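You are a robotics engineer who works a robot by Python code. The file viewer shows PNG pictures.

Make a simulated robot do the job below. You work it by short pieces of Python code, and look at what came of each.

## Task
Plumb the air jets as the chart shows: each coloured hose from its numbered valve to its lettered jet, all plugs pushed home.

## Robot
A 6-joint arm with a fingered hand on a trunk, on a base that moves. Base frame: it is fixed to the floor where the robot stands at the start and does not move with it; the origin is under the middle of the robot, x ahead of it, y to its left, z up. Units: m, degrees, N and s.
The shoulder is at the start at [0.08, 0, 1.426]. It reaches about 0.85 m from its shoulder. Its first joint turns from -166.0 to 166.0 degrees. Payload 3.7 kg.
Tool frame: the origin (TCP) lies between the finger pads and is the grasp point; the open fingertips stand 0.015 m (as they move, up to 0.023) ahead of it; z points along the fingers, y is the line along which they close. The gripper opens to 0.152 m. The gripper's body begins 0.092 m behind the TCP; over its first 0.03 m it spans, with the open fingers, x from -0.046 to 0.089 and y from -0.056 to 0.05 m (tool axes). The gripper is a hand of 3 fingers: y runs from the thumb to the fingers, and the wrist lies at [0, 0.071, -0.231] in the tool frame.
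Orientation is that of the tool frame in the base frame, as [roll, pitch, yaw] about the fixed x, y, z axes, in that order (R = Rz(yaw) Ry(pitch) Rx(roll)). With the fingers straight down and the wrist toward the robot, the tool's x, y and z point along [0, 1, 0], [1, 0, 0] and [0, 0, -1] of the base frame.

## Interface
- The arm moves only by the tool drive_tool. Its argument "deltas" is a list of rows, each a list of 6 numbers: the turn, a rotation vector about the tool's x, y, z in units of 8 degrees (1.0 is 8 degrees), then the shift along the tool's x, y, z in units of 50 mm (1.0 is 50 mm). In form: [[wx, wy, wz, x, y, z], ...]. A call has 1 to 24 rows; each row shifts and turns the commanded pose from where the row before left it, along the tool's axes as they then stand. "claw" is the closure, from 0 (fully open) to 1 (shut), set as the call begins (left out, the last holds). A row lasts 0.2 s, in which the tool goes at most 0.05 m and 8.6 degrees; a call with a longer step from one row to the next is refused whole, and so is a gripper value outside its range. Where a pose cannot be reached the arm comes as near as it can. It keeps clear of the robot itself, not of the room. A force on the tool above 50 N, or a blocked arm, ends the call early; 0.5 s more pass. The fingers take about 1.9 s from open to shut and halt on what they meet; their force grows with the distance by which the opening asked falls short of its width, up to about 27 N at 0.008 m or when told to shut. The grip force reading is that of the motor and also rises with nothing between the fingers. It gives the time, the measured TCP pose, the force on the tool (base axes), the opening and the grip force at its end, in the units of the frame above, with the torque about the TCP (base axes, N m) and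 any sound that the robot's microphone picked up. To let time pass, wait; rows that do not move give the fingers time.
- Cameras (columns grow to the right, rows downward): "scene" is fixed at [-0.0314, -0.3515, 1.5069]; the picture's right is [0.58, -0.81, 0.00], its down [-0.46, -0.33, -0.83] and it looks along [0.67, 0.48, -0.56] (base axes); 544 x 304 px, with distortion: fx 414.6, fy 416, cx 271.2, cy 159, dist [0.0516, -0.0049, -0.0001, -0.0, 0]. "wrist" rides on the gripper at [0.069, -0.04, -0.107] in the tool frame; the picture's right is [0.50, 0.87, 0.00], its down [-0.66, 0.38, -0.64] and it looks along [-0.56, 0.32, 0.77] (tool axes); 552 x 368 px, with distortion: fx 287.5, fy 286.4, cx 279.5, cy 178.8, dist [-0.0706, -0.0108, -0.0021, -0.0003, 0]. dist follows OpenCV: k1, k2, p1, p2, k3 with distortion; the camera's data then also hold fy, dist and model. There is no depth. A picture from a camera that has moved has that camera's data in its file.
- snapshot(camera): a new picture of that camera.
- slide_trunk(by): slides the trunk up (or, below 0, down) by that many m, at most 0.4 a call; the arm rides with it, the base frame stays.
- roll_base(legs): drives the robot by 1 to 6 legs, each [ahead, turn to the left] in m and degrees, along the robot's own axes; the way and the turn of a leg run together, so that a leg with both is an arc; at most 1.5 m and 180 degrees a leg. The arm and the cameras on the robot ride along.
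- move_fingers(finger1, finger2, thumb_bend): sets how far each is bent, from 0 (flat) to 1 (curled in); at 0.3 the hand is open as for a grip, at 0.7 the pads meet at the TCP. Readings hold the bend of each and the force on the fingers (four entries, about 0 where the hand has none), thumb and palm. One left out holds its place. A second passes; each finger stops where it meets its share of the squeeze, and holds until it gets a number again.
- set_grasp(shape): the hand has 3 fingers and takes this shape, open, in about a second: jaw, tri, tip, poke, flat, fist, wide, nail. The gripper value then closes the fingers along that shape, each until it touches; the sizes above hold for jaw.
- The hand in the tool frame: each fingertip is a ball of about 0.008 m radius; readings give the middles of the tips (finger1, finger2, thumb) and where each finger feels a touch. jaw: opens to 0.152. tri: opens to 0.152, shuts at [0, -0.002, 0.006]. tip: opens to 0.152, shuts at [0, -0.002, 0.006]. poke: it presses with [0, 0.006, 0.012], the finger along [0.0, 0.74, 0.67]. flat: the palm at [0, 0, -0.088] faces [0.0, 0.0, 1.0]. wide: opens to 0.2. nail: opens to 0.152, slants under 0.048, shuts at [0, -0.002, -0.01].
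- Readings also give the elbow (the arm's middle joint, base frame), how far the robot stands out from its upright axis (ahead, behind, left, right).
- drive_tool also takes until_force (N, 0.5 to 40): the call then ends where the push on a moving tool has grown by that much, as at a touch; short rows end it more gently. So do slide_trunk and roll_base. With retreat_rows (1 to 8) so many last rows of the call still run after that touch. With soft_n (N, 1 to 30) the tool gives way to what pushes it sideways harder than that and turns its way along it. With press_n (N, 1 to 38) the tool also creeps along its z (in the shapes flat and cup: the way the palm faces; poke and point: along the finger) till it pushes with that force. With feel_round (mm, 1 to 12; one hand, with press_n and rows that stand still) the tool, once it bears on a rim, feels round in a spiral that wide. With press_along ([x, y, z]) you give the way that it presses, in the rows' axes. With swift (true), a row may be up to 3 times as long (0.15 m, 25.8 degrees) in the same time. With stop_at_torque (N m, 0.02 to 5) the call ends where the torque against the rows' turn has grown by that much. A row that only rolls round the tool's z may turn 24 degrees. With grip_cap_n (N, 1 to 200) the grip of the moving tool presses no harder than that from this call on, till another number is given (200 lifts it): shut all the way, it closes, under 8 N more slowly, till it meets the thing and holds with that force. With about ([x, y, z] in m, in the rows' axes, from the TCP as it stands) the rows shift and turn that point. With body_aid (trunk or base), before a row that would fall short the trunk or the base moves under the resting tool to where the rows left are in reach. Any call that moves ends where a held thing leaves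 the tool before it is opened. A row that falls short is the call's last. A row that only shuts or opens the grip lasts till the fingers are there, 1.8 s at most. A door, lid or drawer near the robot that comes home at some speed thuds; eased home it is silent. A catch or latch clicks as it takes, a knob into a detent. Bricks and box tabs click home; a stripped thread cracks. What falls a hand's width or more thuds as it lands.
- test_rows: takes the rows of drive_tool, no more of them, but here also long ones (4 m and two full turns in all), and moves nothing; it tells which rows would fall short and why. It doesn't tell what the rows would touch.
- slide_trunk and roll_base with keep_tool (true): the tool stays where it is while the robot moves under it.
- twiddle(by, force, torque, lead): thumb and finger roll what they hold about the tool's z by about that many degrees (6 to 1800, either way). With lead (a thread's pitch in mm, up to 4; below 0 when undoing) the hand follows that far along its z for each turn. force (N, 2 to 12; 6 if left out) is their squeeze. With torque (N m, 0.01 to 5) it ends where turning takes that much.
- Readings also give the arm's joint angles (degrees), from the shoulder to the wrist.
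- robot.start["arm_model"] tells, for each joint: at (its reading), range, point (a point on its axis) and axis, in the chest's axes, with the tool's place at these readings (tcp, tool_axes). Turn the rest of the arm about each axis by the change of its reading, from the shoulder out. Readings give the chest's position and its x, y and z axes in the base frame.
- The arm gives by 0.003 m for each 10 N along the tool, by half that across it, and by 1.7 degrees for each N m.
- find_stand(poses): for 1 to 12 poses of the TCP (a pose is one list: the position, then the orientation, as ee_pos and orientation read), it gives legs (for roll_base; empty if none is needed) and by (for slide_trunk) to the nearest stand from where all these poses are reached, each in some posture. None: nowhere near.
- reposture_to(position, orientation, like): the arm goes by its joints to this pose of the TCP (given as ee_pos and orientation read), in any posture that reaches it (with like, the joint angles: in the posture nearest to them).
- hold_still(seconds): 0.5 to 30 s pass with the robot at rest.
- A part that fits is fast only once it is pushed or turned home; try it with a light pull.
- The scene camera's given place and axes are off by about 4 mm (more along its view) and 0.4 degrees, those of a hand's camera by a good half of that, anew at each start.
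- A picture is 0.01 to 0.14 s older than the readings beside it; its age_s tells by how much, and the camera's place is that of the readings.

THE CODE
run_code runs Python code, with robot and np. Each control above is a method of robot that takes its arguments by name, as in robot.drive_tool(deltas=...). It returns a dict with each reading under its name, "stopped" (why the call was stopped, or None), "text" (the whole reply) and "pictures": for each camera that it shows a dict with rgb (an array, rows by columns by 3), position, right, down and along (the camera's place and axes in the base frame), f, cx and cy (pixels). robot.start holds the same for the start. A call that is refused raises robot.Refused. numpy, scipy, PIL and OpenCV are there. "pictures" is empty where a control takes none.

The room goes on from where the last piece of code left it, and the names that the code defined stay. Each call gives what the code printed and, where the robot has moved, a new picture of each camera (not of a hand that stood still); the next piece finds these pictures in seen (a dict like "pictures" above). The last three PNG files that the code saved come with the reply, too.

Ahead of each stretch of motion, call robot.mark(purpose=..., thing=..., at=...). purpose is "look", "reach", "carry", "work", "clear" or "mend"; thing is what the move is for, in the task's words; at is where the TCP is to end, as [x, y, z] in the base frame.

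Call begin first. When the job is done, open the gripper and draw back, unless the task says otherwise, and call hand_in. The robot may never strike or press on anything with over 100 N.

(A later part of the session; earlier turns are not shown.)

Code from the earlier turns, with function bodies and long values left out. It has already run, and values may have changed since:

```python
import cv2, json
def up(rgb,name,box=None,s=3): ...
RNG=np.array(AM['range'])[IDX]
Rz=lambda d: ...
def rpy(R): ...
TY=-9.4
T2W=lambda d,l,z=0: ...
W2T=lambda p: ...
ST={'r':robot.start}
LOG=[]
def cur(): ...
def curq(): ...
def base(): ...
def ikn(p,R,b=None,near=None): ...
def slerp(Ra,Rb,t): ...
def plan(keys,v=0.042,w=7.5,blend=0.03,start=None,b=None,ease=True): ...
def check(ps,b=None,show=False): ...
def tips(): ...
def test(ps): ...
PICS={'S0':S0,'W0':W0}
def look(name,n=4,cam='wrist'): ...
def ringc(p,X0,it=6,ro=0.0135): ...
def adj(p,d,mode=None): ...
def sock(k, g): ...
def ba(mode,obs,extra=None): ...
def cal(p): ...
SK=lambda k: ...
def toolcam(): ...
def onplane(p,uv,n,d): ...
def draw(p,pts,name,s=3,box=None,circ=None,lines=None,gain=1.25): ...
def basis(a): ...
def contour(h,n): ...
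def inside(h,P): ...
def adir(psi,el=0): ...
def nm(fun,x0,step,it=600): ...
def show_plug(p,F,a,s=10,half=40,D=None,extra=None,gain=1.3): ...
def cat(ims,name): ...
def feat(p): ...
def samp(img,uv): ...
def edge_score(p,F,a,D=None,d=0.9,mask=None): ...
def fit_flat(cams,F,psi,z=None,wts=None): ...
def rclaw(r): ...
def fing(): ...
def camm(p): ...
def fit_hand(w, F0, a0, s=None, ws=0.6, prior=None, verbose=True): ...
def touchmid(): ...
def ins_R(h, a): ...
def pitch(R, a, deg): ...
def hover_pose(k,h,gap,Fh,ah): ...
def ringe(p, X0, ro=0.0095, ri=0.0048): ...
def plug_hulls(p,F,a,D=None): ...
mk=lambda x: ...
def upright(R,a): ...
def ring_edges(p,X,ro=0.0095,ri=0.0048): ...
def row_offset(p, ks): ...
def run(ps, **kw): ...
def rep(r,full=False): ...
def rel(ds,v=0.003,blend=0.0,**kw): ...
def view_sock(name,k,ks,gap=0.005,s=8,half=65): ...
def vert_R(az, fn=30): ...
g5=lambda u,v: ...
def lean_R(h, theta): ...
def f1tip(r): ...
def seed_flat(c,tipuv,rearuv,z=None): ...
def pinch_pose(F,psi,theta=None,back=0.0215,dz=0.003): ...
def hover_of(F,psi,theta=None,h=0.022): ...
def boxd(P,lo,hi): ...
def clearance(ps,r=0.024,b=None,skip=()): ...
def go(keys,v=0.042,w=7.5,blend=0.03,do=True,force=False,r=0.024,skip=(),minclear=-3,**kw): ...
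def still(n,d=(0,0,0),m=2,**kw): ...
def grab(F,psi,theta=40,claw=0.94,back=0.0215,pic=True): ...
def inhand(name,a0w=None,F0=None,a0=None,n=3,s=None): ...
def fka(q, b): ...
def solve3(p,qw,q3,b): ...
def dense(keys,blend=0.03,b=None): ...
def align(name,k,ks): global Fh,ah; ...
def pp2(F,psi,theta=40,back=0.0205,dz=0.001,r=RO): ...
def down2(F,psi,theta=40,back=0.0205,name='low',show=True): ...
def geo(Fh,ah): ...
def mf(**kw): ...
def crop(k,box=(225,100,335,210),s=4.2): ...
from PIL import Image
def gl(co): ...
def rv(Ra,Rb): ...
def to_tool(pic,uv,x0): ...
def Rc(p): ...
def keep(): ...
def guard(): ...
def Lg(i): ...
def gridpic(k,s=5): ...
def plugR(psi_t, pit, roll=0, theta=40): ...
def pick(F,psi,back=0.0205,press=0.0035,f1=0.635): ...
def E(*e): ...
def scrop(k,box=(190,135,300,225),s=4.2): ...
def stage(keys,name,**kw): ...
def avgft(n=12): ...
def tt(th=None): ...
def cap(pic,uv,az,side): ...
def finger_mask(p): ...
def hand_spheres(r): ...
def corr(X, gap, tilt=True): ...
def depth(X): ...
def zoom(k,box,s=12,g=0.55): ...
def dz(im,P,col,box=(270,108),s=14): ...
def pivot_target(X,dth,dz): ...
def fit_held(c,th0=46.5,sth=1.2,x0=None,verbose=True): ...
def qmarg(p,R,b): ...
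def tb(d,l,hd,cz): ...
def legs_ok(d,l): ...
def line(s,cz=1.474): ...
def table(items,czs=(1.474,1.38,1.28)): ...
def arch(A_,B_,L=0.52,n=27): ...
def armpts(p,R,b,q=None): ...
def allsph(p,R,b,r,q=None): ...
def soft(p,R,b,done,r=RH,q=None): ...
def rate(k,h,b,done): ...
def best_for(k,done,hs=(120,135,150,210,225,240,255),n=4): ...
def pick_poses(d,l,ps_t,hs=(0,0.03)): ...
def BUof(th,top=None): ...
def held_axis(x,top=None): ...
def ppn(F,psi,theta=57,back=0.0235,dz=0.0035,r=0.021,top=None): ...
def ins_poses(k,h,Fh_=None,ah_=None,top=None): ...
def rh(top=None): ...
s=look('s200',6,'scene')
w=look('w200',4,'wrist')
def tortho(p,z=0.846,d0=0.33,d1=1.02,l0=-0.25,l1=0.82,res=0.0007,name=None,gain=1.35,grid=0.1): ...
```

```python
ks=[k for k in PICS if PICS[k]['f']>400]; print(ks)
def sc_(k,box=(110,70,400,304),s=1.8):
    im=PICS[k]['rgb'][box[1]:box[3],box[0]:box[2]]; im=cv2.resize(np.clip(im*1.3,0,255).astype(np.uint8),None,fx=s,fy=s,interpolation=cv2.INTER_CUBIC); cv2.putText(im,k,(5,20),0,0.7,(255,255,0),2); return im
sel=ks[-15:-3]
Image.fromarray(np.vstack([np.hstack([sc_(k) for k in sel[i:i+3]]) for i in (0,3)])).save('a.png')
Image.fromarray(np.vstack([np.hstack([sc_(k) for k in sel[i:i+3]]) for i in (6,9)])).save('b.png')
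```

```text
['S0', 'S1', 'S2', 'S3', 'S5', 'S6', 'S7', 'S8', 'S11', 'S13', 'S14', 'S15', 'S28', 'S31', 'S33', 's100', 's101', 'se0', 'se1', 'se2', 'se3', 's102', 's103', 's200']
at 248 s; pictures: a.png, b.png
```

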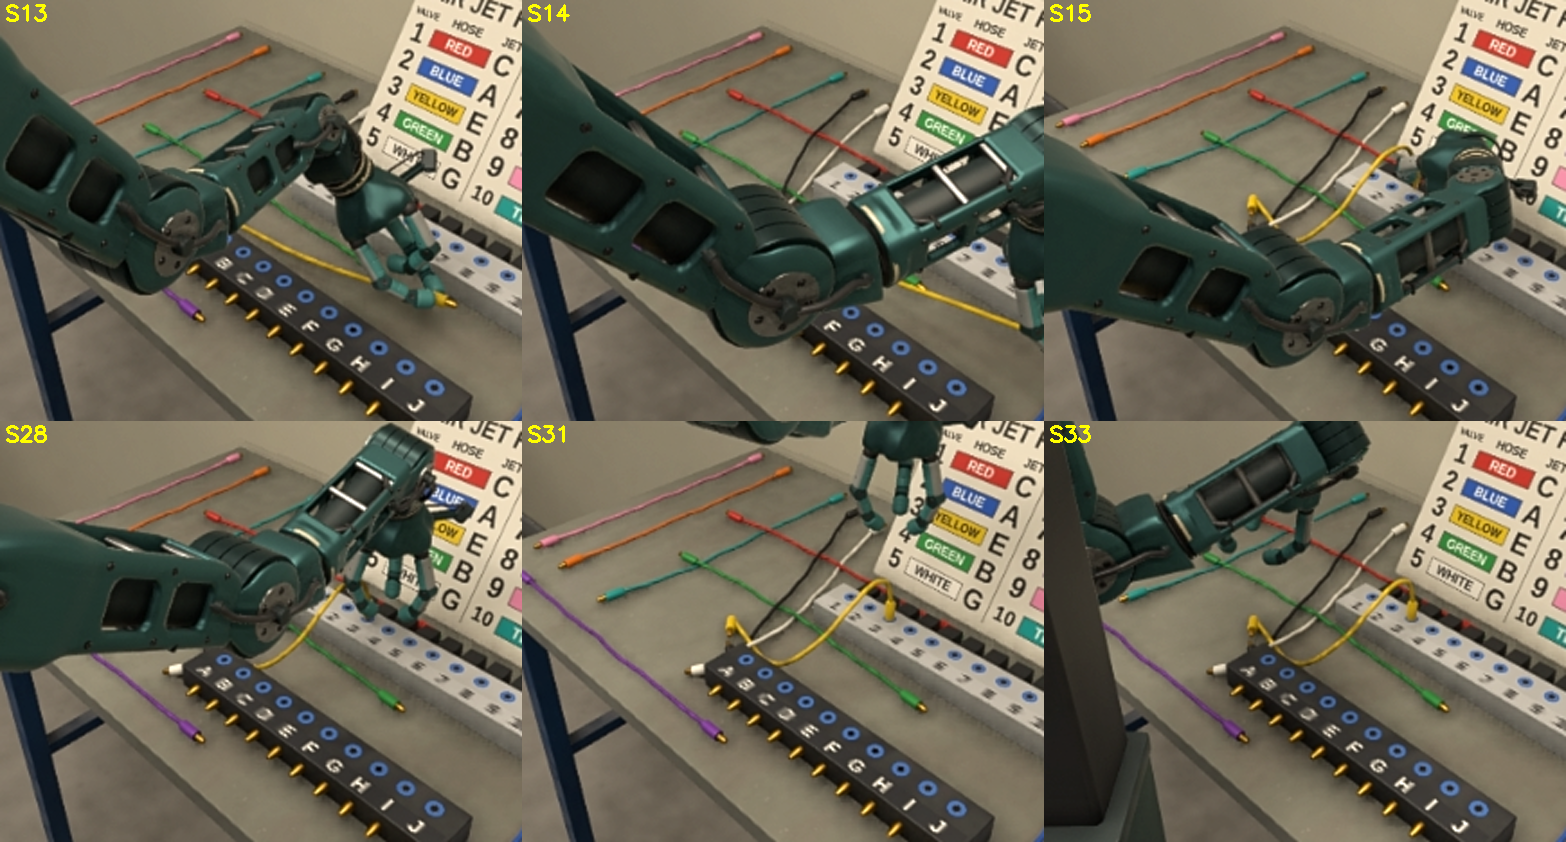

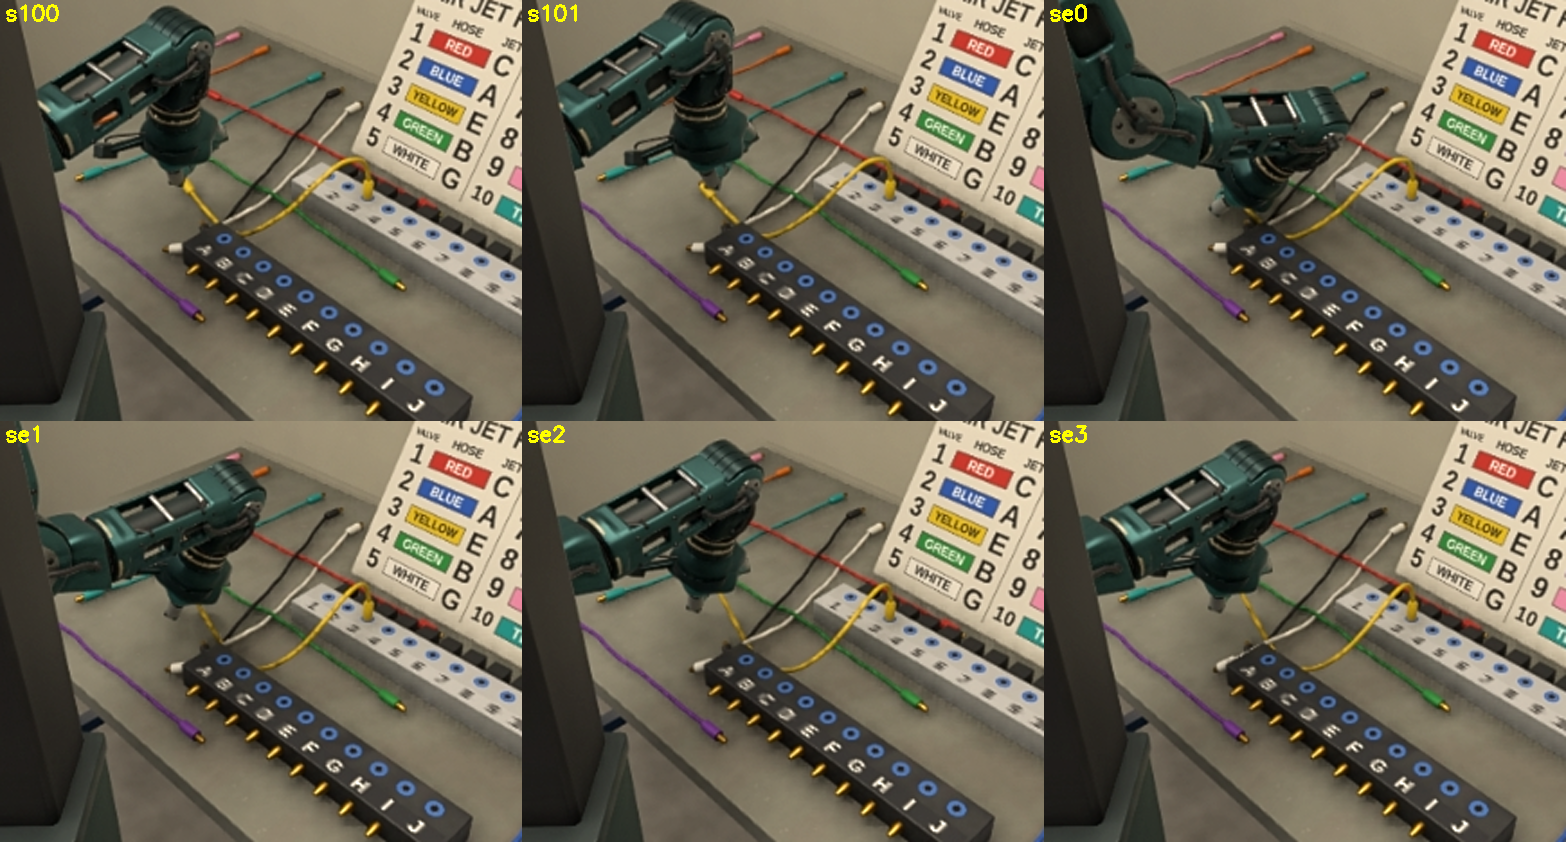

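```python
ST['top']='th'; RH=rh(); NH=BUof(57)[1]
items=[('blk far',pick_poses(0.935,0.445,5,(0,0.03))),
('D135',ins_poses('D',135)),('D150',ins_poses('D',150)),('D210',ins_poses('D',210)),('D225',ins_poses('D',225)),
('trail90',pick_poses(0.52,0.46,90)),('trail70',pick_poses(0.58,0.45,70)),
('6 225',ins_poses('6',225)),('6 210',ins_poses('6',210)),('6 240',ins_poses('6',240)),('6 180',ins_poses('6',180))]
table(items)
for k,h in [('D',120),('D',135),('D',150),('D',180),('D',210),('D',225),('6',180),('6',210),('6',225),('6',240)]:
    P=ins_poses(k,h); b=line(0.09,1.474)
    print(k,h,clearance(P[1:],RH,b),[ (round(x[0]*1e3),x[1]) for x in [soft(p_,R_,b,[3],RH) for p_,R_ in P[1:] if ikn(p_,R_,b) is not None]], np.round(ikn(*P[1],b)) if ikn(*P[1],b) is not None else None)
```

```text
-0.20 -0.10  0.00  0.09  0.18 | -0.20 -0.10  0.00  0.09  0.18 | -0.20 -0.10  0.00  0.09  0.18
blk far      -99   -99   -99   -99   -11 |   -99   -99   -99    27    -5 |   -99   -99    26     6    -6
D135          14     8     6     8     8 |    -6   -11   -13   -14   -13 |   -26   -33   -38   -39   -37
D150          11     6     7     8    10 |    -9   -13   -14   -13   -10 |   -29   -36   -39   -38   -34
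D210          10    11    14    13    12 |    -9    -9    -6    -8    -8 |   -30   -32   -31   -32   -29
D225          13    14    13    12    12 |    -7    -6    -7    -8    -7 |   -27   -28   -31   -31   -28
trail90      -99    31    16    12    -7 |    40    26    14     7   -16 |    38    27    15     3   -19
trail70      -99    29    15    12     9 |    43    25    13    10     2 |    42    26    14    10    -3
6 225        -99   -99    29    28    22 |   -99    13     9     7     9 |     3    -5    -9   -11    -9
6 210        -99     7    22    16    26 |    14    10     6     5     6 |    -0    -9   -12   -13   -12
6 240        -99   -99   -99   -99   -99 |   -99    17    12    11    13 |     8    -1    -6    -7    -6
6 180        -99    24    20    18    14 |    15     4    -1    -1     1 |    -5   -15   -20   -20   -18
D 120 {'table': (39, 'th'), 'jets': (3, 'th'), 'plugs': (15, 'f2')} [(-21, 'f2'), (-18, 'f2')] [ 83. -25. 115.  -2. -84.  23.]
D 135 {'table': (39, 'th'), 'jets': (3, 'th'), 'plugs': (8, 'f2')} [(-14, 'f2'), (-10, 'f2')] [ 95. -25. 115.   0. -84.  -4.]
D 150 {'table': (39, 'th'), 'jets': (3, 'th'), 'plugs': (1, 'f2')} [(-6, 'f2'), (-2, 'f2')] [106. -24. 114.   3. -85. -30.]
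D 180 {'table': (39, 'th'), 'jets': (3, 'th'), 'plugs': (-3, 'f2')} [(7, 'f2'), (5, 'f2')] [118. -16. 109.   6. -91. -72.]
D 210 {'table': (39, 'th'), 'jets': (3, 'th'), 'plugs': (7, 'f2')} [(-1, 'f2'), (3, 'f2')] [ 119.   -6.  100.    6.  -96. -102.]
D 225 {'table': (39, 'th'), 'jets': (3, 'th'), 'plugs': (10, 'th')} [(-5, 'f2'), (1, 'palm')] [ 117.   -1.   95.    6.  -97. -115.]
6 180 {'table': (39, 'th'), 'valves': (3, 'th')} [(-21, 'fore'), (-30, 'fore')] [ 91.  13.  76.   5. -86. -46.]
6 210 {'table': (39, 'th'), 'valves': (3, 'th')} [(-45, 'cam'), (-39, 'fore')] [ 95.  24.  59.   6. -83. -80.]
6 225 {'table': (39, 'th'), 'valves': (3, 'th')} [(-66, 'cam'), (-46, 'fore')] [ 96.  32.  46.   6. -78. -96.]
6 240 {'table': (39, 'th'), 'valves': (3, 'th')} [(-56, 'fore')] None
at 248 s; pictures: none, as the robot has not moved
```

```python
cs=cal(s)
F,psi,sc=seed_flat(camm(s) if False else dict(cs,mask=np.zeros(s['rgb'].shape[:2],bool)),(299.5,119.3),(290.5,123)); print(W2T(F),psi-TY,sc)
Fb,psib=F,psi
p,R=ppn(Fb,psib,57); b1=line(0.09,1.38); print(np.round(ikn(p,R,b1)),np.round(ikn(p+[0,0,0.012],R,b1)), rpy(R))
hv=adir(base()[2])
pA=p+[0,0,0.06]-adir(psib)*0.04-hv*0.09+[0,0,0.094]
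print(W2T(pA),ikn(pA,R))
ST['cmd']=ST['cmd']; print(ST['cmd'][0],cur()[0])
ps=go([(T2W(0.47,0.20,0.985),None),(T2W(0.58,0.33,1.02),None),(pA,R)],do=False,r=0.024,blend=0.06)
print(check(ps,show=True))
print([round(soft(p_,R_,base(),[3],(0.024,)*3)[0]*1e3) for p_,R_ in ps])
Image.fromarray(show_plug(cs,Fb,adir(psib),s=14,half=20)).save('a.png')
```

```text
[0.9346 0.4371 0.8465] -5.852932370917516 0.0
[ 28.  29.  47. -79. -23. -94.] [  28.   28.   52.  -71.  -24. -103.] [-147.        0.     -105.2529]
[0.8204 0.3778 1.0013] [  26.1073   18.6868   77.8775  -46.6561  -34.5456 -130.9253]
[0.4822 0.0521 0.9435] [0.4812 0.0538 0.9411]
rows 17 margin 14 maxstep 10 minJ6 35 end [  26.   19.   78.  -47.  -35. -131.] | would fall short: row 2, 3, 4, 5 (row 2: the arm would meet the robot's body; short by 0.018 m and 7.0 degrees; another posture of the arm reaches the last pose; with body_aid the robot looks for a place from which the rows are in reach) | {}
[[  43.  -23.  118.  -55.  -97.  -58.]
 [  41.  -24.  120.  -55.  -96.  -60.]
 [  37.  -27.  124.  -55.  -93.  -62.]
 [  33.  -29.  127.  -54.  -91.  -65.]
 [  30.  -31.  130.  -54.  -88.  -68.]
 [  27.  -32.  132.  -54.  -86.  -71.]
 [  24.  -31.  133.  -53.  -82.  -75.]
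 [  22.  -30.  132.  -53.  -79.  -79.]
 [  20.  -27.  132.  -52.  -75.  -83.]
 [  19.  -25.  130.  -52.  -71.  -88.]
 [  18.  -21.  128.  -51.  -67.  -93.]
 [  19.  -16.  123.  -50.  -62.  -99.]
 [  20.  -10.  117.  -50.  -57. -105.]
 [  22.   -4.  110.  -49.  -51. -111.]
 [  24.    2.  102.  -48.  -46. -117.]
 [  25.    9.   92.  -48.  -41. -123.]
 [  26.   16.   82.  -47.  -36. -129.]
 [  26.   19.   78.  -47.  -35. -131.]]
rows 17 margin 14 maxstep 10 minJ6 35 end [  26.   19.   78.  -47.  -35. -131.]
[-33, -42, -46, -50, -54, -60, -63, -71, -84, -99, -99, -97, -94, -97, -100, -100, -100, -100]
at 248 s; pictures: scene, wrist, a.png
```

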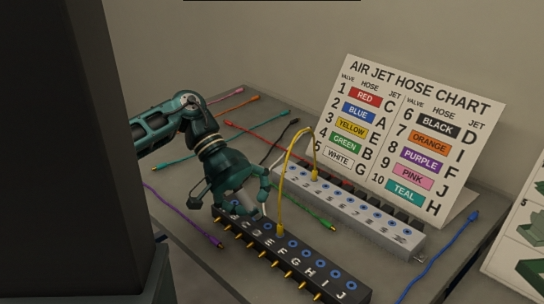

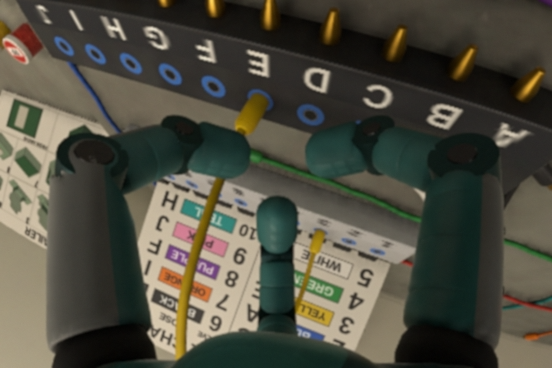

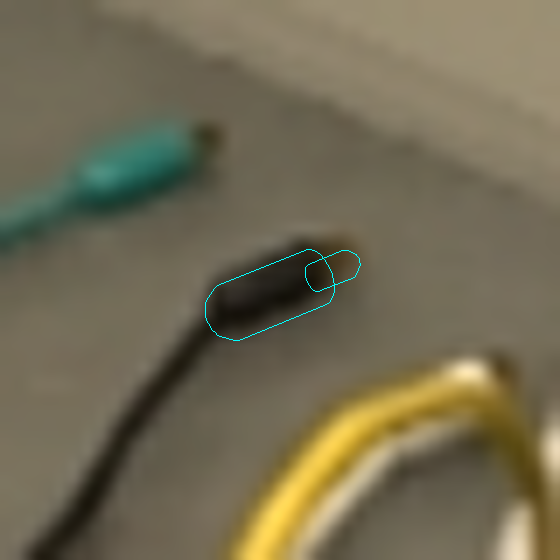

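```python
def cams(p):
    c=cal(p); c['mask']=np.ones(p['rgb'].shape[:2],finger_mask(cal(w)).dtype); return c
print(finger_mask(cal(w)).mean(), finger_mask(cal(w))[150,220])
cs=cams(s)
Fb,psib,sc=seed_flat(cs,(299.5,119.3),(290.5,122.5)); print(W2T(Fb),psib-TY,sc)
p,R=ppn(Fb,psib,57)
pA=p+[0,0,0.06]-adir(psib)*0.04-hv*0.09+[0,0,0.094]
keysA=[(T2W(0.53,0.20,0.975),None),(T2W(0.65,0.31,1.01),None),(pA,R)]
ps=go(keysA,do=False,r=0.024,blend=0.06)
print([round(soft(p_,R_,base(),[3],(0.024,)*3)[0]*1e3) for p_,R_ in ps])
Image.fromarray(show_plug(cs,Fb,adir(psib),s=14,half=20)).save('a.png')
```

```text
0.6805539 0.0
[0.9368 0.4403 0.8465] -4.564232373930302 1.726977278501023
rows 17 margin 20 maxstep 9 minJ6 33 end [  26.   19.   78.  -45.  -33. -133.] | would fall short: row 4 (row 4: the arm would meet the robot's body; short by 0.017 m and 5.0 degrees; another posture of the arm reaches the last pose; with body_aid the robot looks for a place from which the rows are in reach) | {}
[-33, -35, -27, -24, -24, -28, -39, -49, -55, -62, -62, -65, -72, -87, -100, -100, -100, -100]
at 248 s; pictures: scene, wrist, a.png
```

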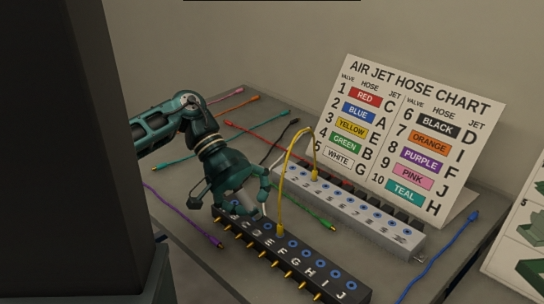

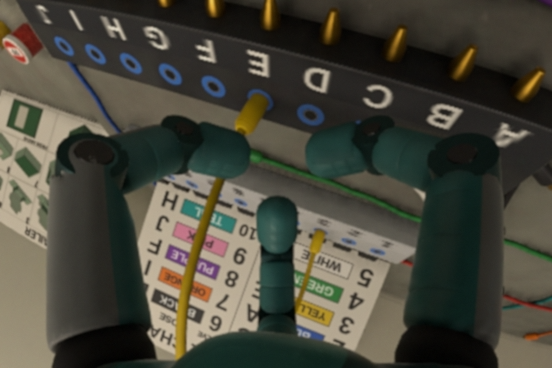

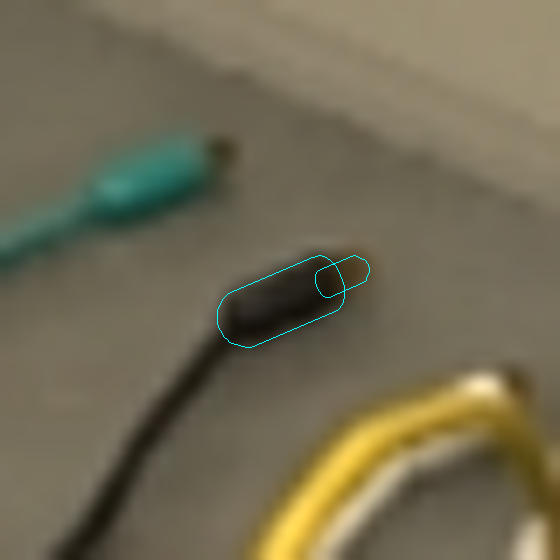

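```python
Rs_=ST['cmd'][1]
keysA=[(T2W(0.545,0.21,0.97),slerp(Rs_,R,0.3)),(T2W(0.66,0.31,1.0),slerp(Rs_,R,0.65)),(pA,R)]
ps=go(keysA,do=False,r=0.024,blend=0.06)
print([round(soft(p_,R_,base(),[3],(0.024,)*3)[0]*1e3) for p_,R_ in ps])
if test(ps).startswith('every'):
    robot.mark(purpose='reach',thing='black hose, far plug',at=[float(x) for x in p])
    run(ps,claw=0.832,grip_cap_n=200)
    rep(robot.roll_base(legs=[[0.09,0]])); ST['cmd']=cur(); print(base(),W2T(np.r_[base()[:2],0]))
    s=look('s201',4,'scene'); w=look('w201',4)
    up(s['rgb'],'a.png',(110,60,420,304),4); up(w['rgb'],'b.png',None,2)
```

```text
rows 16 margin 17 maxstep 9 minJ6 33 end [  26.   19.   78.  -45.  -33. -133.] | every row is in reach | {}
[-33, -35, -26, -28, -33, -43, -56, -63, -72, -88, -89, -93, -100, -100, -100, -100, -100]
t 251.6 pos [0.8739, 0.238, 0.9999] ori [-147.1, -0.2, -104.4] F [0.2, -0.2, -0.1] ff [0.0, 0.1, 0.0, 0.0] chz 1.4732 stop  []
t 253.3 pos [0.9465, 0.2918, 0.9987] ori [-147.1, -0.2, -104.5] F [-0.6, 0.1, -0.3] ff [0.0, 0.1, 0.1, 0.1] chz 1.4753 stop  []
(0.3016, 0.2231, np.float64(36.414942321362176), 1.4753) [0.2611 0.2694 0.    ]
at 253 s; pictures: scene, wrist, a.png, b.png
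```

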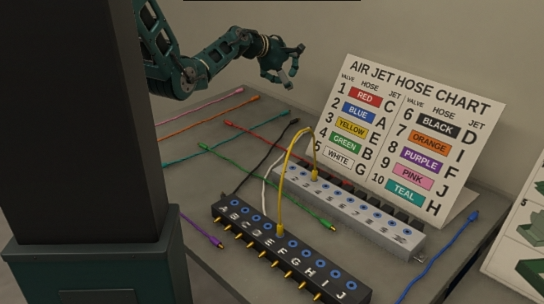

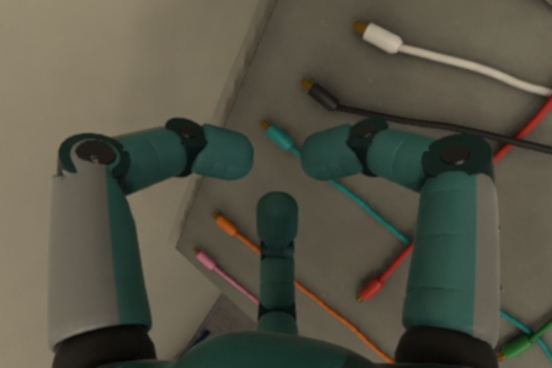

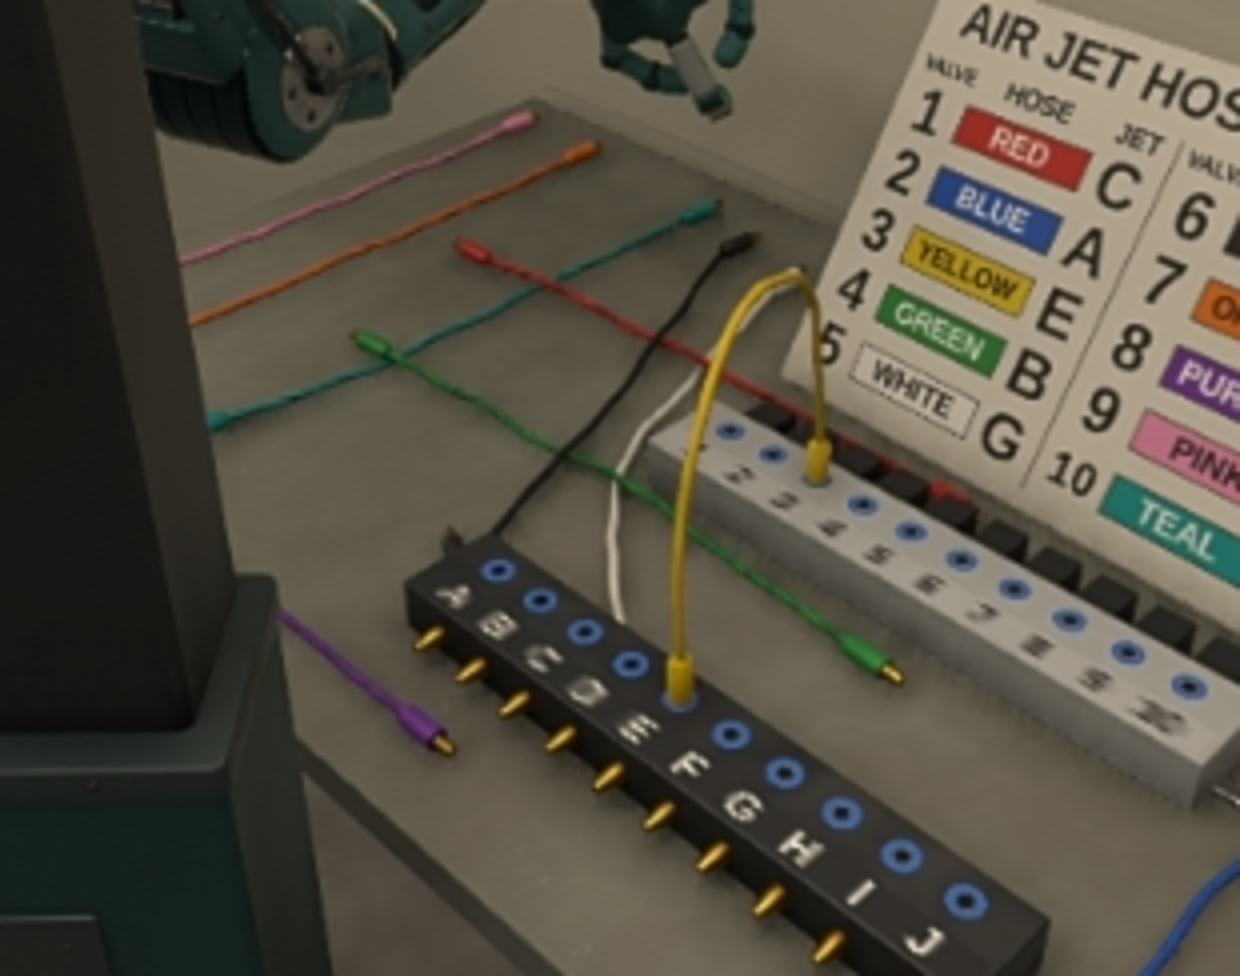

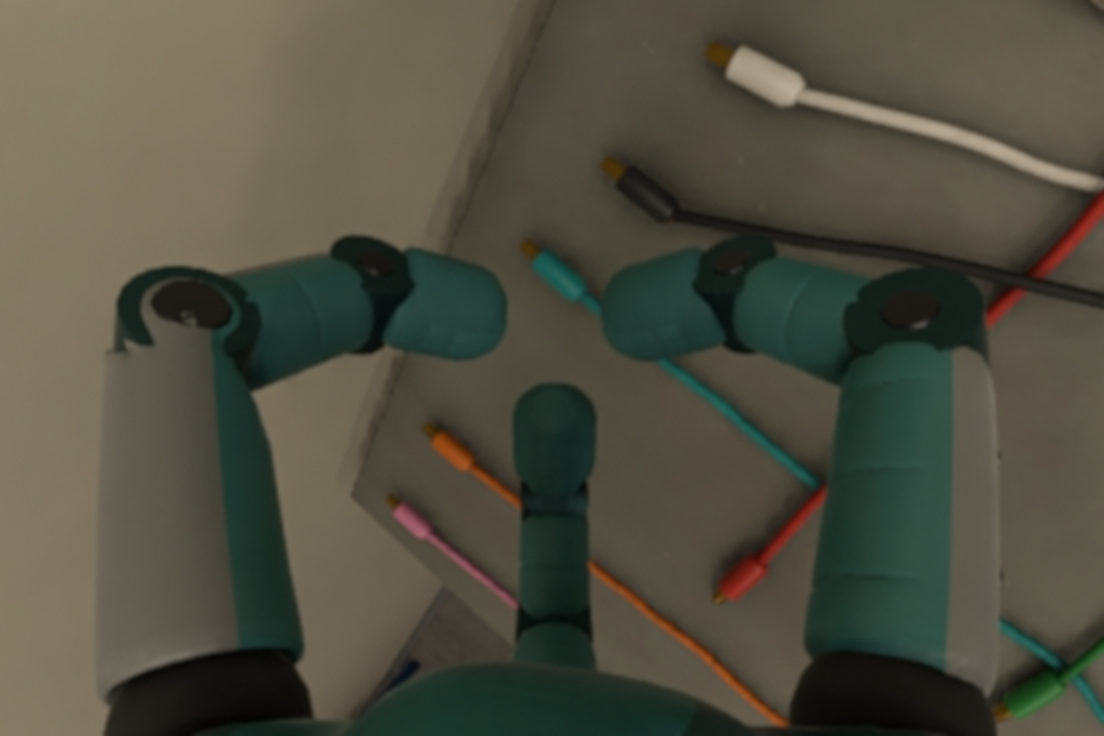

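```python
cw=camm(w)
Fb,psib,sc=seed_flat(cw,(302,80),(337,107)); print(W2T(Fb),psib-TY,sc)
for nm_,t_,r_ in [('white',(354,25),(400,47)),('teal',(261,121),(293,148)),('orange',(212,213),(235,233)),('pink',(194,249),(215,267)),('red',(357,301),(381,281))]:
    F_,p_,sc_2=seed_flat(cw,t_,r_); print(nm_,np.round(W2T(F_),4),round(p_-TY,1),round(sc_2,2))
im1=show_plug(cw,Fb,adir(psib),s=8,half=35)
p,R=ppn(Fb,psib,57); b1=base()[:3]+(1.38,)
print(np.round(ikn(p,R,b1)),qmarg(p,R,b1)[0],clearance([(p+[0,0,0.012],R)],0.021,b1))
rep(robot.slide_trunk(by=-0.094)); ST['cmd']=cur()
go([(p+[0,0,0.03]-adir(psib)*0.004,R),(p+[0,0,0.012],R)],v=0.02,r=0.021,blend=0.01)
w=look('w202',4); cw=camm(w); F2,psi2,sc=fit_flat([cw],Fb,psib); print(np.round((F2-Fb)*1e3,1),psi2-psib,sc)
cat([im1,show_plug(cw,F2,adir(psi2),s=5,half=56)],'a.png')
```

```text
[0.9358 0.4425 0.8465] -3.4400420914110637 1.6425136763929993
white [0.9194 0.3768 0.8465] 3.9 1.78
teal [0.955  0.5037 0.8465] -4.8 2.21
orange [0.9601 0.6593 0.8465] -0.3 2.28
pink [0.9643 0.7481 0.8465] -0.3 1.68
red [0.7614 0.5991 0.8465] 91.3 2.08
[ 29.  29.  48. -78. -20. -97.] 35.50198880992858 {'table': (12, 'f1'), 'wall': (37, 'th')}
t 254.9 pos [0.9479, 0.2906, 0.9055] ori [-147.0, -0.2, -104.6] F [0.8, 0.7, 0.2] ff [0.0, 0.0, 0.0, 0.0] chz 1.3812 stop  []
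rows 5 margin 42 maxstep 10 minJ6 21 end [  29.   28.   52.  -69.  -21. -106.] | every row is in reach | {'table': (12, 'f1'), 'wall': (37, 'th')}
t 256.3 pos [0.983, 0.285, 0.8594] ori [-146.6, 0.1, -102.5] F [0.2, 0.2, 0.3] ff [0.0, 0.0, 0.1, 0.0] chz 1.3812 stop  []
[ 1.2 -0.7  0. ] 0.6521123066511123 1.4987554703531387
at 256 s; pictures: scene, wrist, a.png
```

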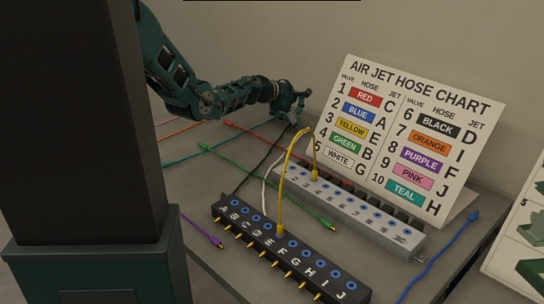

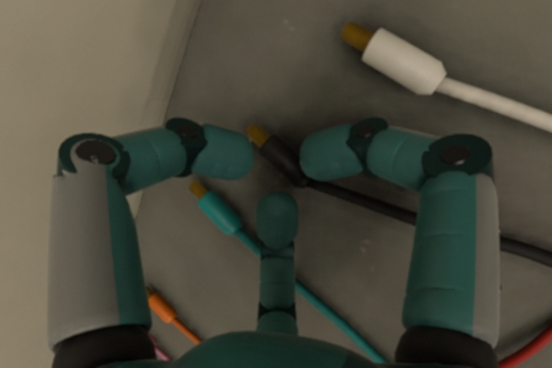

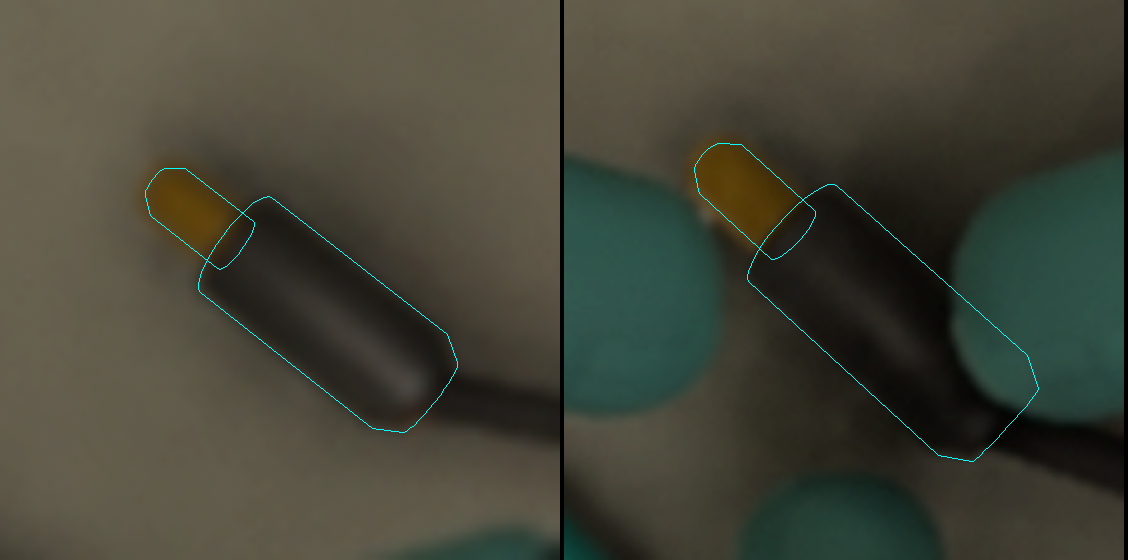

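```python
def nailpick(F,psi,name,lift=0.03,back=0.0235,th=57,show=True):
    p,R=ppn(F,psi,th,back=back)
    go([(p+[0,0,.006],R),(p-[0,0,.008],R)],v=0.004,minclear=-40,until_force=2.5,r=0.021)
    print('rel',np.round((cur()[0]-p)*1e3,1))
    still(7,(0,0,-0.002),claw=1.0,grip_cap_n=9)
    look(name+'a',3)
    rel([(0,0,lift)],v=0.008)
    look(name+'b',3)
    print('tips',np.round(tips()*1e3,1).tolist() if tips() is not None else None)
    if show: cat([crop(name+'a'),crop(name+'b')],'a.png')
nailpick(F2,psi2,'k1')
print(ST['r']['opening'] if 'opening' in ST['r'] else [k for k in ST['r']])
```

```text
rows 7 margin 41 maxstep 4 minJ6 19 end [ 29.  30.  43. -87. -19. -87.] | every row is in reach | {'table': (-8, 'f1'), 'wall': (35, 'th')}
t 258.1 pos [0.9848, 0.2864, 0.8488] ori [-146.9, 0.2, -102.1] F [0.7, 0.4, 0.6] ff [0.7, 0.1, 0.0, 0.1] chz 1.3812 stop stopped in row 6: the force on the tool changed by as much a []
rel [-0.4  0.8  1.5]
t 260.6 pos [0.9841, 0.2859, 0.8474] ori [-146.9, 0.1, -102.1] F [-1.1, -0.2, 3.2] ff [9.9, 8.8, 3.4, 0.0] chz 1.3825 stop  ['mean force: [-0.64, -0.18, 3.51]']
t 261.9 pos [0.984, 0.2869, 0.8746] ori [-146.9, 0.2, -102.1] F [0.5, 0.0, 0.6] ff [9.2, 9.2, 1.0, 0.0] chz 1.3814 stop  []
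Traceback (most recent call last):
  File "code168", line 11, in <module>
    nailpick(F2,psi2,'k1')
    ~~~~~~~~^^^^^^^^^^^^^^
  File "code168", line 9, in nailpick
    print('tips',np.round(tips()*1e3,1).tolist() if tips() is not None else None)
                          ~~~~~~^~~~
TypeError: can't multiply sequence by non-int of type 'float'
at 262 s; pictures: scene, wrist
```

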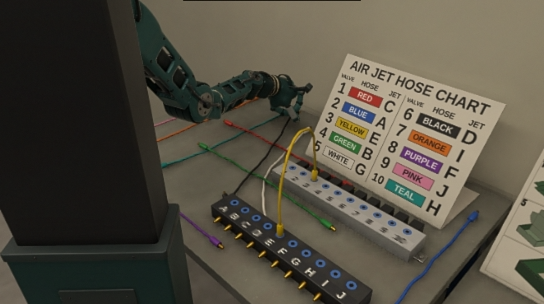

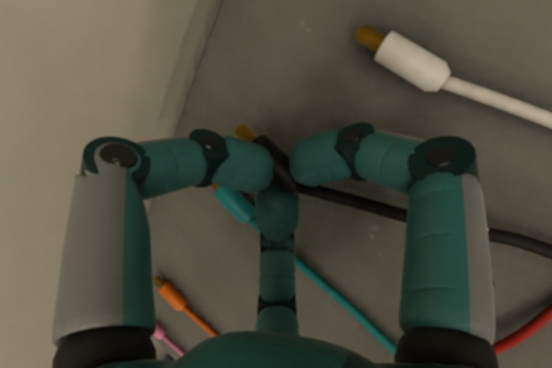

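```python
print(tips()); print(ST['r']['text'])
cat([crop('k1a'),crop('k1b')],'a.png')
print([k for k in PICS][-40:])
```

```text
(array([[ 0.014 ,  0.008 , -0.0098],
       [-0.0118,  0.0069, -0.0094],
       [ 0.    , -0.011 , -0.0119]]), array([[0.9693, 0.2757, 0.8784],
       [0.9758, 0.3007, 0.8787],
       [0.9866, 0.2863, 0.8906]]))
time_s: 261.9
ee_pos: [0.984, 0.2869, 0.8746]
orientation: [-146.9, 0.2, -102.1]
force: [0.5, 0.0, 0.6]
wrist_torque: [-0.01, 0.01, -0.01]
grip_width: 0.0125
finger_force: 9.3
shape: nail
bend: [0.72, 0.72, 0.94]
finger forces: [9.2, 9.2, 0.0, 0.1, 1.0, 0.0]
fingertips: [[0.014, 0.008, -0.0098], [-0.0118, 0.0069, -0.0094], [0.0, -0.011, -0.0119]]
touch: [[0.0066, 0.0093, -0.005], [-0.0048, 0.0075, -0.0042], [0.0005, -0.0054, -0.0053]]
joint angles: [29.0, 26.9, 0.0, 56.6, -60.0, -21.7, -116.0]
elbow: [0.5485, 0.2916, 1.0904]
joints allow a turn about the tool's z of: [80.0, 0.0]
trunk travel left (down, up): [-0.742, 0.098]
robot x, y, heading: [0.3006, 0.2248, 36.3]
stands out: [0.623, 0.268, 0.304, 0.402]
chest position: [0.2993, 0.2212, 1.3814]
chest axes: [[0.8048, 0.5936, 0.0], [-0.5936, 0.8048, 0.0], [0.0, 0.0, 1.0]]
['W57', 'e0', 'se0', 'e1', 'se1', 'e2', 'se2', 'e3', 'se3', 'e4', 'W58', 'g0', 'g1', 'g2', 'W59', 'W60', 'W61', 'h0', 'h1', 'h2', 'h3', 'h4', 'h5', 'W62', 's102', 'W63', 'W64', 'W65', 'W66', 'W67', 'W68', 'W69', 's103', 's200', 'w200', 's201', 'w201', 'w202', 'k1a', 'k1b']
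at 262 s; pictures: a.png
```

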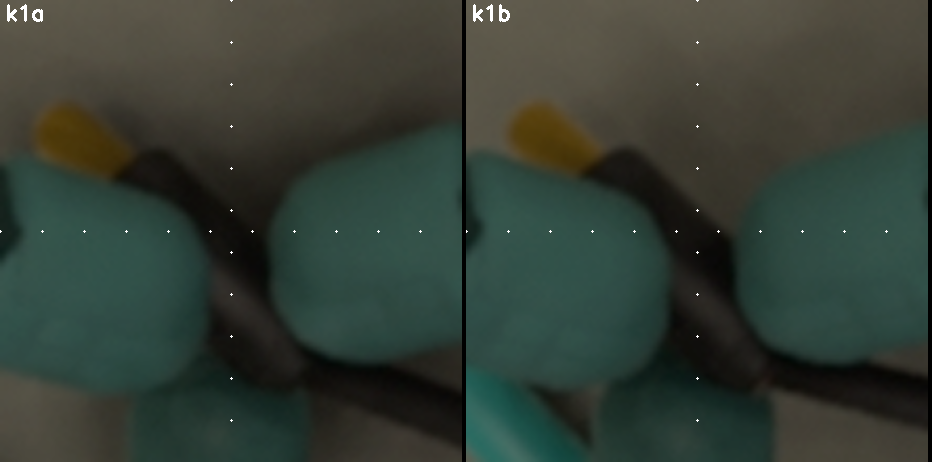

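```python
for L in LOG:
    if 222<L['time_s']<247 and L.get('shape')=='nail': print(L['time_s'],L['ee_pos'][2],[L['finger forces'][i] for i in (0,1,4)],np.round(np.array(L['fingertips'])*1e3,1).tolist(),np.round(np.array([t if t else [0,0,0] for t in L['touch']])*1e3,1).tolist())
```

```text
222.5 0.8479 [0.1, 0.9, 0.4] [[17.5, 11.2, -10.1], [-18.4, 10.0, -9.8], [-0.5, -20.8, -9.4]] [[0.0, 0.0, 0.0], [-42.3, 18.6, -8.0], [0.0, 0.0, 0.0]]
224.1 0.8457 [4.1, 8.1, 6.3] [[8.5, 4.4, -12.4], [-12.8, 8.5, -10.2], [-0.5, -16.5, -9.1]] [[3.9, 1.7, -6.2], [-11.2, 1.5, -4.3], [-5.7, -9.7, -5.5]]
225.4 0.8753 [2.0, 5.8, 6.3] [[9.9, 6.5, -10.1], [-12.8, 8.5, -10.2], [-0.1, -15.2, -10.5]] [[4.8, 2.6, -3.4], [-11.2, 1.7, -4.6], [-5.5, -9.3, -4.4]]
226.7 0.8752 [1.4, 6.4, 6.6] [[9.9, 6.5, -10.1], [-12.8, 8.5, -10.2], [-0.1, -15.2, -10.5]] [[6.4, 2.5, -4.3], [-11.0, 1.0, -5.4], [-4.6, -9.7, -6.1]]
228.4 0.8751 [3.6, 14.2, 14.3] [[6.7, 2.7, -11.4], [-13.1, 6.5, -10.7], [0.0, -15.4, -11.7]] [[2.7, 0.9, -6.7], [-10.7, 1.1, -5.1], [-5.5, -10.1, -5.4]]
230.1 0.8751 [5.3, 19.5, 20.4] [[6.7, 2.7, -11.4], [-12.8, 6.7, -11.7], [0.6, -14.0, -10.7]] [[2.5, 1.8, -6.8], [-10.1, 1.2, -6.0], [-3.7, -9.2, -6.3]]
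234.6 0.9059 [5.0, 21.5, 20.8] [[7.4, 4.7, -10.7], [-12.8, 6.7, -11.7], [0.6, -14.0, -10.7]] [[3.9, 1.9, -5.9], [-10.0, 1.3, -6.3], [-3.7, -8.8, -7.0]]
235.5 0.9037 [5.3, 21.4, 20.4] [[7.4, 4.7, -10.7], [-12.8, 6.7, -11.7], [0.6, -14.0, -10.7]] [[3.6, 2.2, -5.9], [-9.1, 0.8, -5.9], [-4.7, -9.1, -7.1]]
236.8 0.899 [6.4, 25.0, 24.5] [[8.1, 3.7, -12.0], [-12.8, 6.7, -11.7], [0.6, -14.0, -10.7]] [[4.2, 2.3, -5.8], [-10.3, 1.2, -6.0], [-3.6, -9.7, -6.6]]
238.1 0.8989 [10.9, 26.2, 24.9] [[8.1, 3.7, -12.0], [-12.8, 6.7, -11.7], [0.6, -14.0, -10.7]] [[3.8, 2.0, -5.9], [-10.4, 1.1, -6.3], [-3.3, -9.0, -7.1]]
239.2 0.9005 [2.7, 21.0, 20.5] [[8.2, 4.3, -10.8], [-12.8, 6.7, -11.7], [-0.2, -14.2, -12.1]] [[5.1, 1.9, -5.1], [-10.2, 1.7, -6.5], [-4.3, -9.1, -8.4]]
240.9 0.8961 [9.8, 25.1, 24.5] [[8.2, 4.9, -12.0], [-12.8, 6.7, -11.7], [-0.2, -14.2, -12.1]] [[4.3, 1.3, -6.6], [-9.8, 0.6, -6.8], [-3.3, -9.1, -7.8]]
242.6 0.8949 [6.5, 26.9, 26.4] [[6.9, 4.1, -11.7], [-12.0, 7.3, -11.3], [-0.2, -14.2, -12.1]] [[3.6, 0.8, -6.3], [-10.2, 1.7, -7.7], [-3.4, -8.8, -8.1]]
244.8 0.8835 [23.6, 24.0, 24.8] [[4.2, 2.5, -17.9], [-12.9, 8.0, -11.6], [0.4, -15.7, -10.6]] [[-1.4, -1.3, -13.5], [-9.4, 1.0, -6.0], [-4.2, -8.8, -5.2]]
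245.5 0.8839 [15.2, 20.8, 19.9] [[3.7, 1.8, -17.4], [-12.9, 8.0, -11.6], [0.4, -15.7, -10.6]] [[-2.2, -1.2, -11.9], [-9.9, 1.3, -7.5], [-4.4, -9.3, -5.1]]
246.6 0.8866 [4.9, 0.0, 0.0] [[11.1, 7.0, -15.0], [-20.0, 11.6, -9.5], [-0.1, -22.0, -10.6]] [[35.0, 19.2, -9.8], [0.0, 0.0, 0.0], [0.0, 0.0, 0.0]]
at 262 s; pictures: none, as the robot has not moved
```

```python
robot.mark(purpose='carry',thing='black hose, plug for jet D',at=[float(x) for x in SK('D')+[0,0,0.03]])
def gs(): 
    r=ST['r']; print([r['finger forces'][i] for i in (0,1,4)],np.round(np.array(r['fingertips'])*1e3,1).tolist(),np.round(np.array([t if t else [0,0,0] for t in r['touch']])*1e3,1).tolist())
p,R=ST['cmd']
run(plan([(p+[0,0,0.02]-adir(psi2)*0.01,R)],v=0.004,ease=False,start=(p,R)),claw=1.0,grip_cap_n=200); gs()
w=look('k1c',4); cw=camm(w); Fh,ah,Ch=fit_held(cw,48,4)
pe,Re=cur(); cat([crop('k1b'),crop('k1c'),show_plug(cw,pe+Re@Fh,Re@ah,s=5,half=46)],'a.png')
```

```text
t 263.6 pos [0.9736, 0.2889, 0.8955] ori [-146.9, 0.2, -102.1] F [-0.7, -0.9, -0.8] ff [26.4, 26.2, 15.8, 0.0] chz 1.3814 stop  []
[26.4, 26.2, 15.8] [[13.0, 8.4, -9.7], [-11.8, 6.9, -9.4], [-0.9, -2.8, -18.4]] [[6.4, 8.9, -3.7], [-4.9, 8.1, -4.2], [0.6, 4.5, -11.9]]
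back 24.8 theta 54.4 ntilt 2.5 seat 0.7 -0.2 sc 1.74 tip [  2.3 -22.8  14.8]
at 264 s; pictures: scene, wrist, a.png
```

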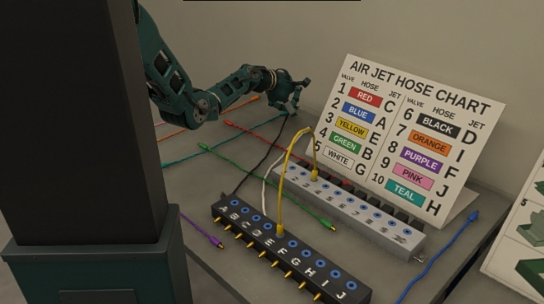

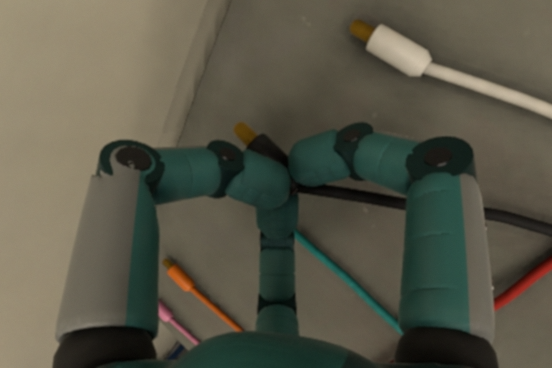

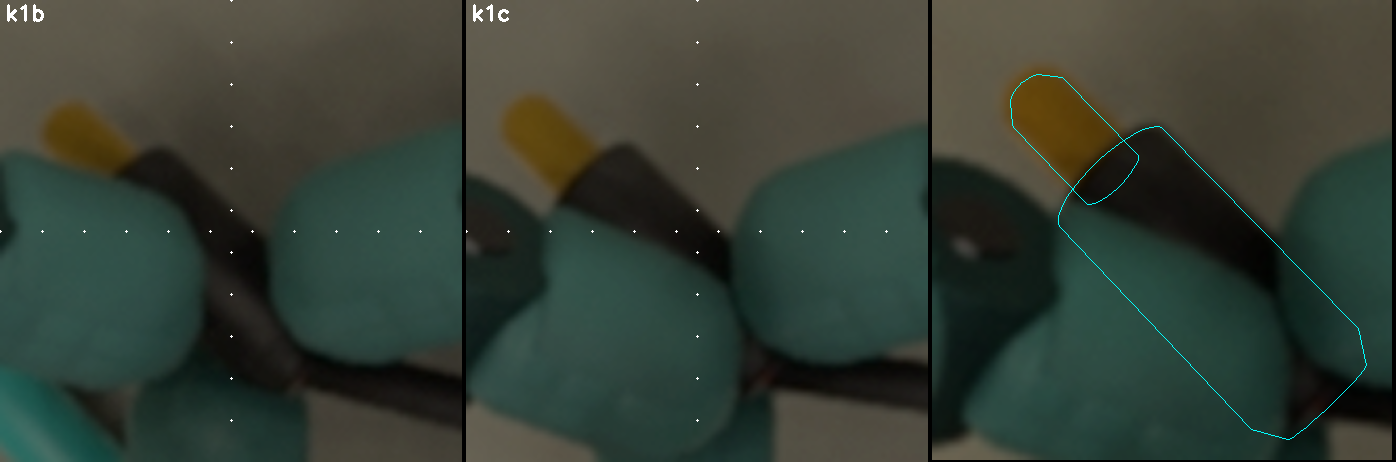

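```python
up(w['rgb'],'a.png',(80,110,330,240),6)
up(PICS['k1b']['rgb'],'b.png',(80,110,330,240),6)
print(ST['r']['bend'])
```

```text
[0.72, 0.73, 0.98]
at 264 s; pictures: a.png, b.png
```

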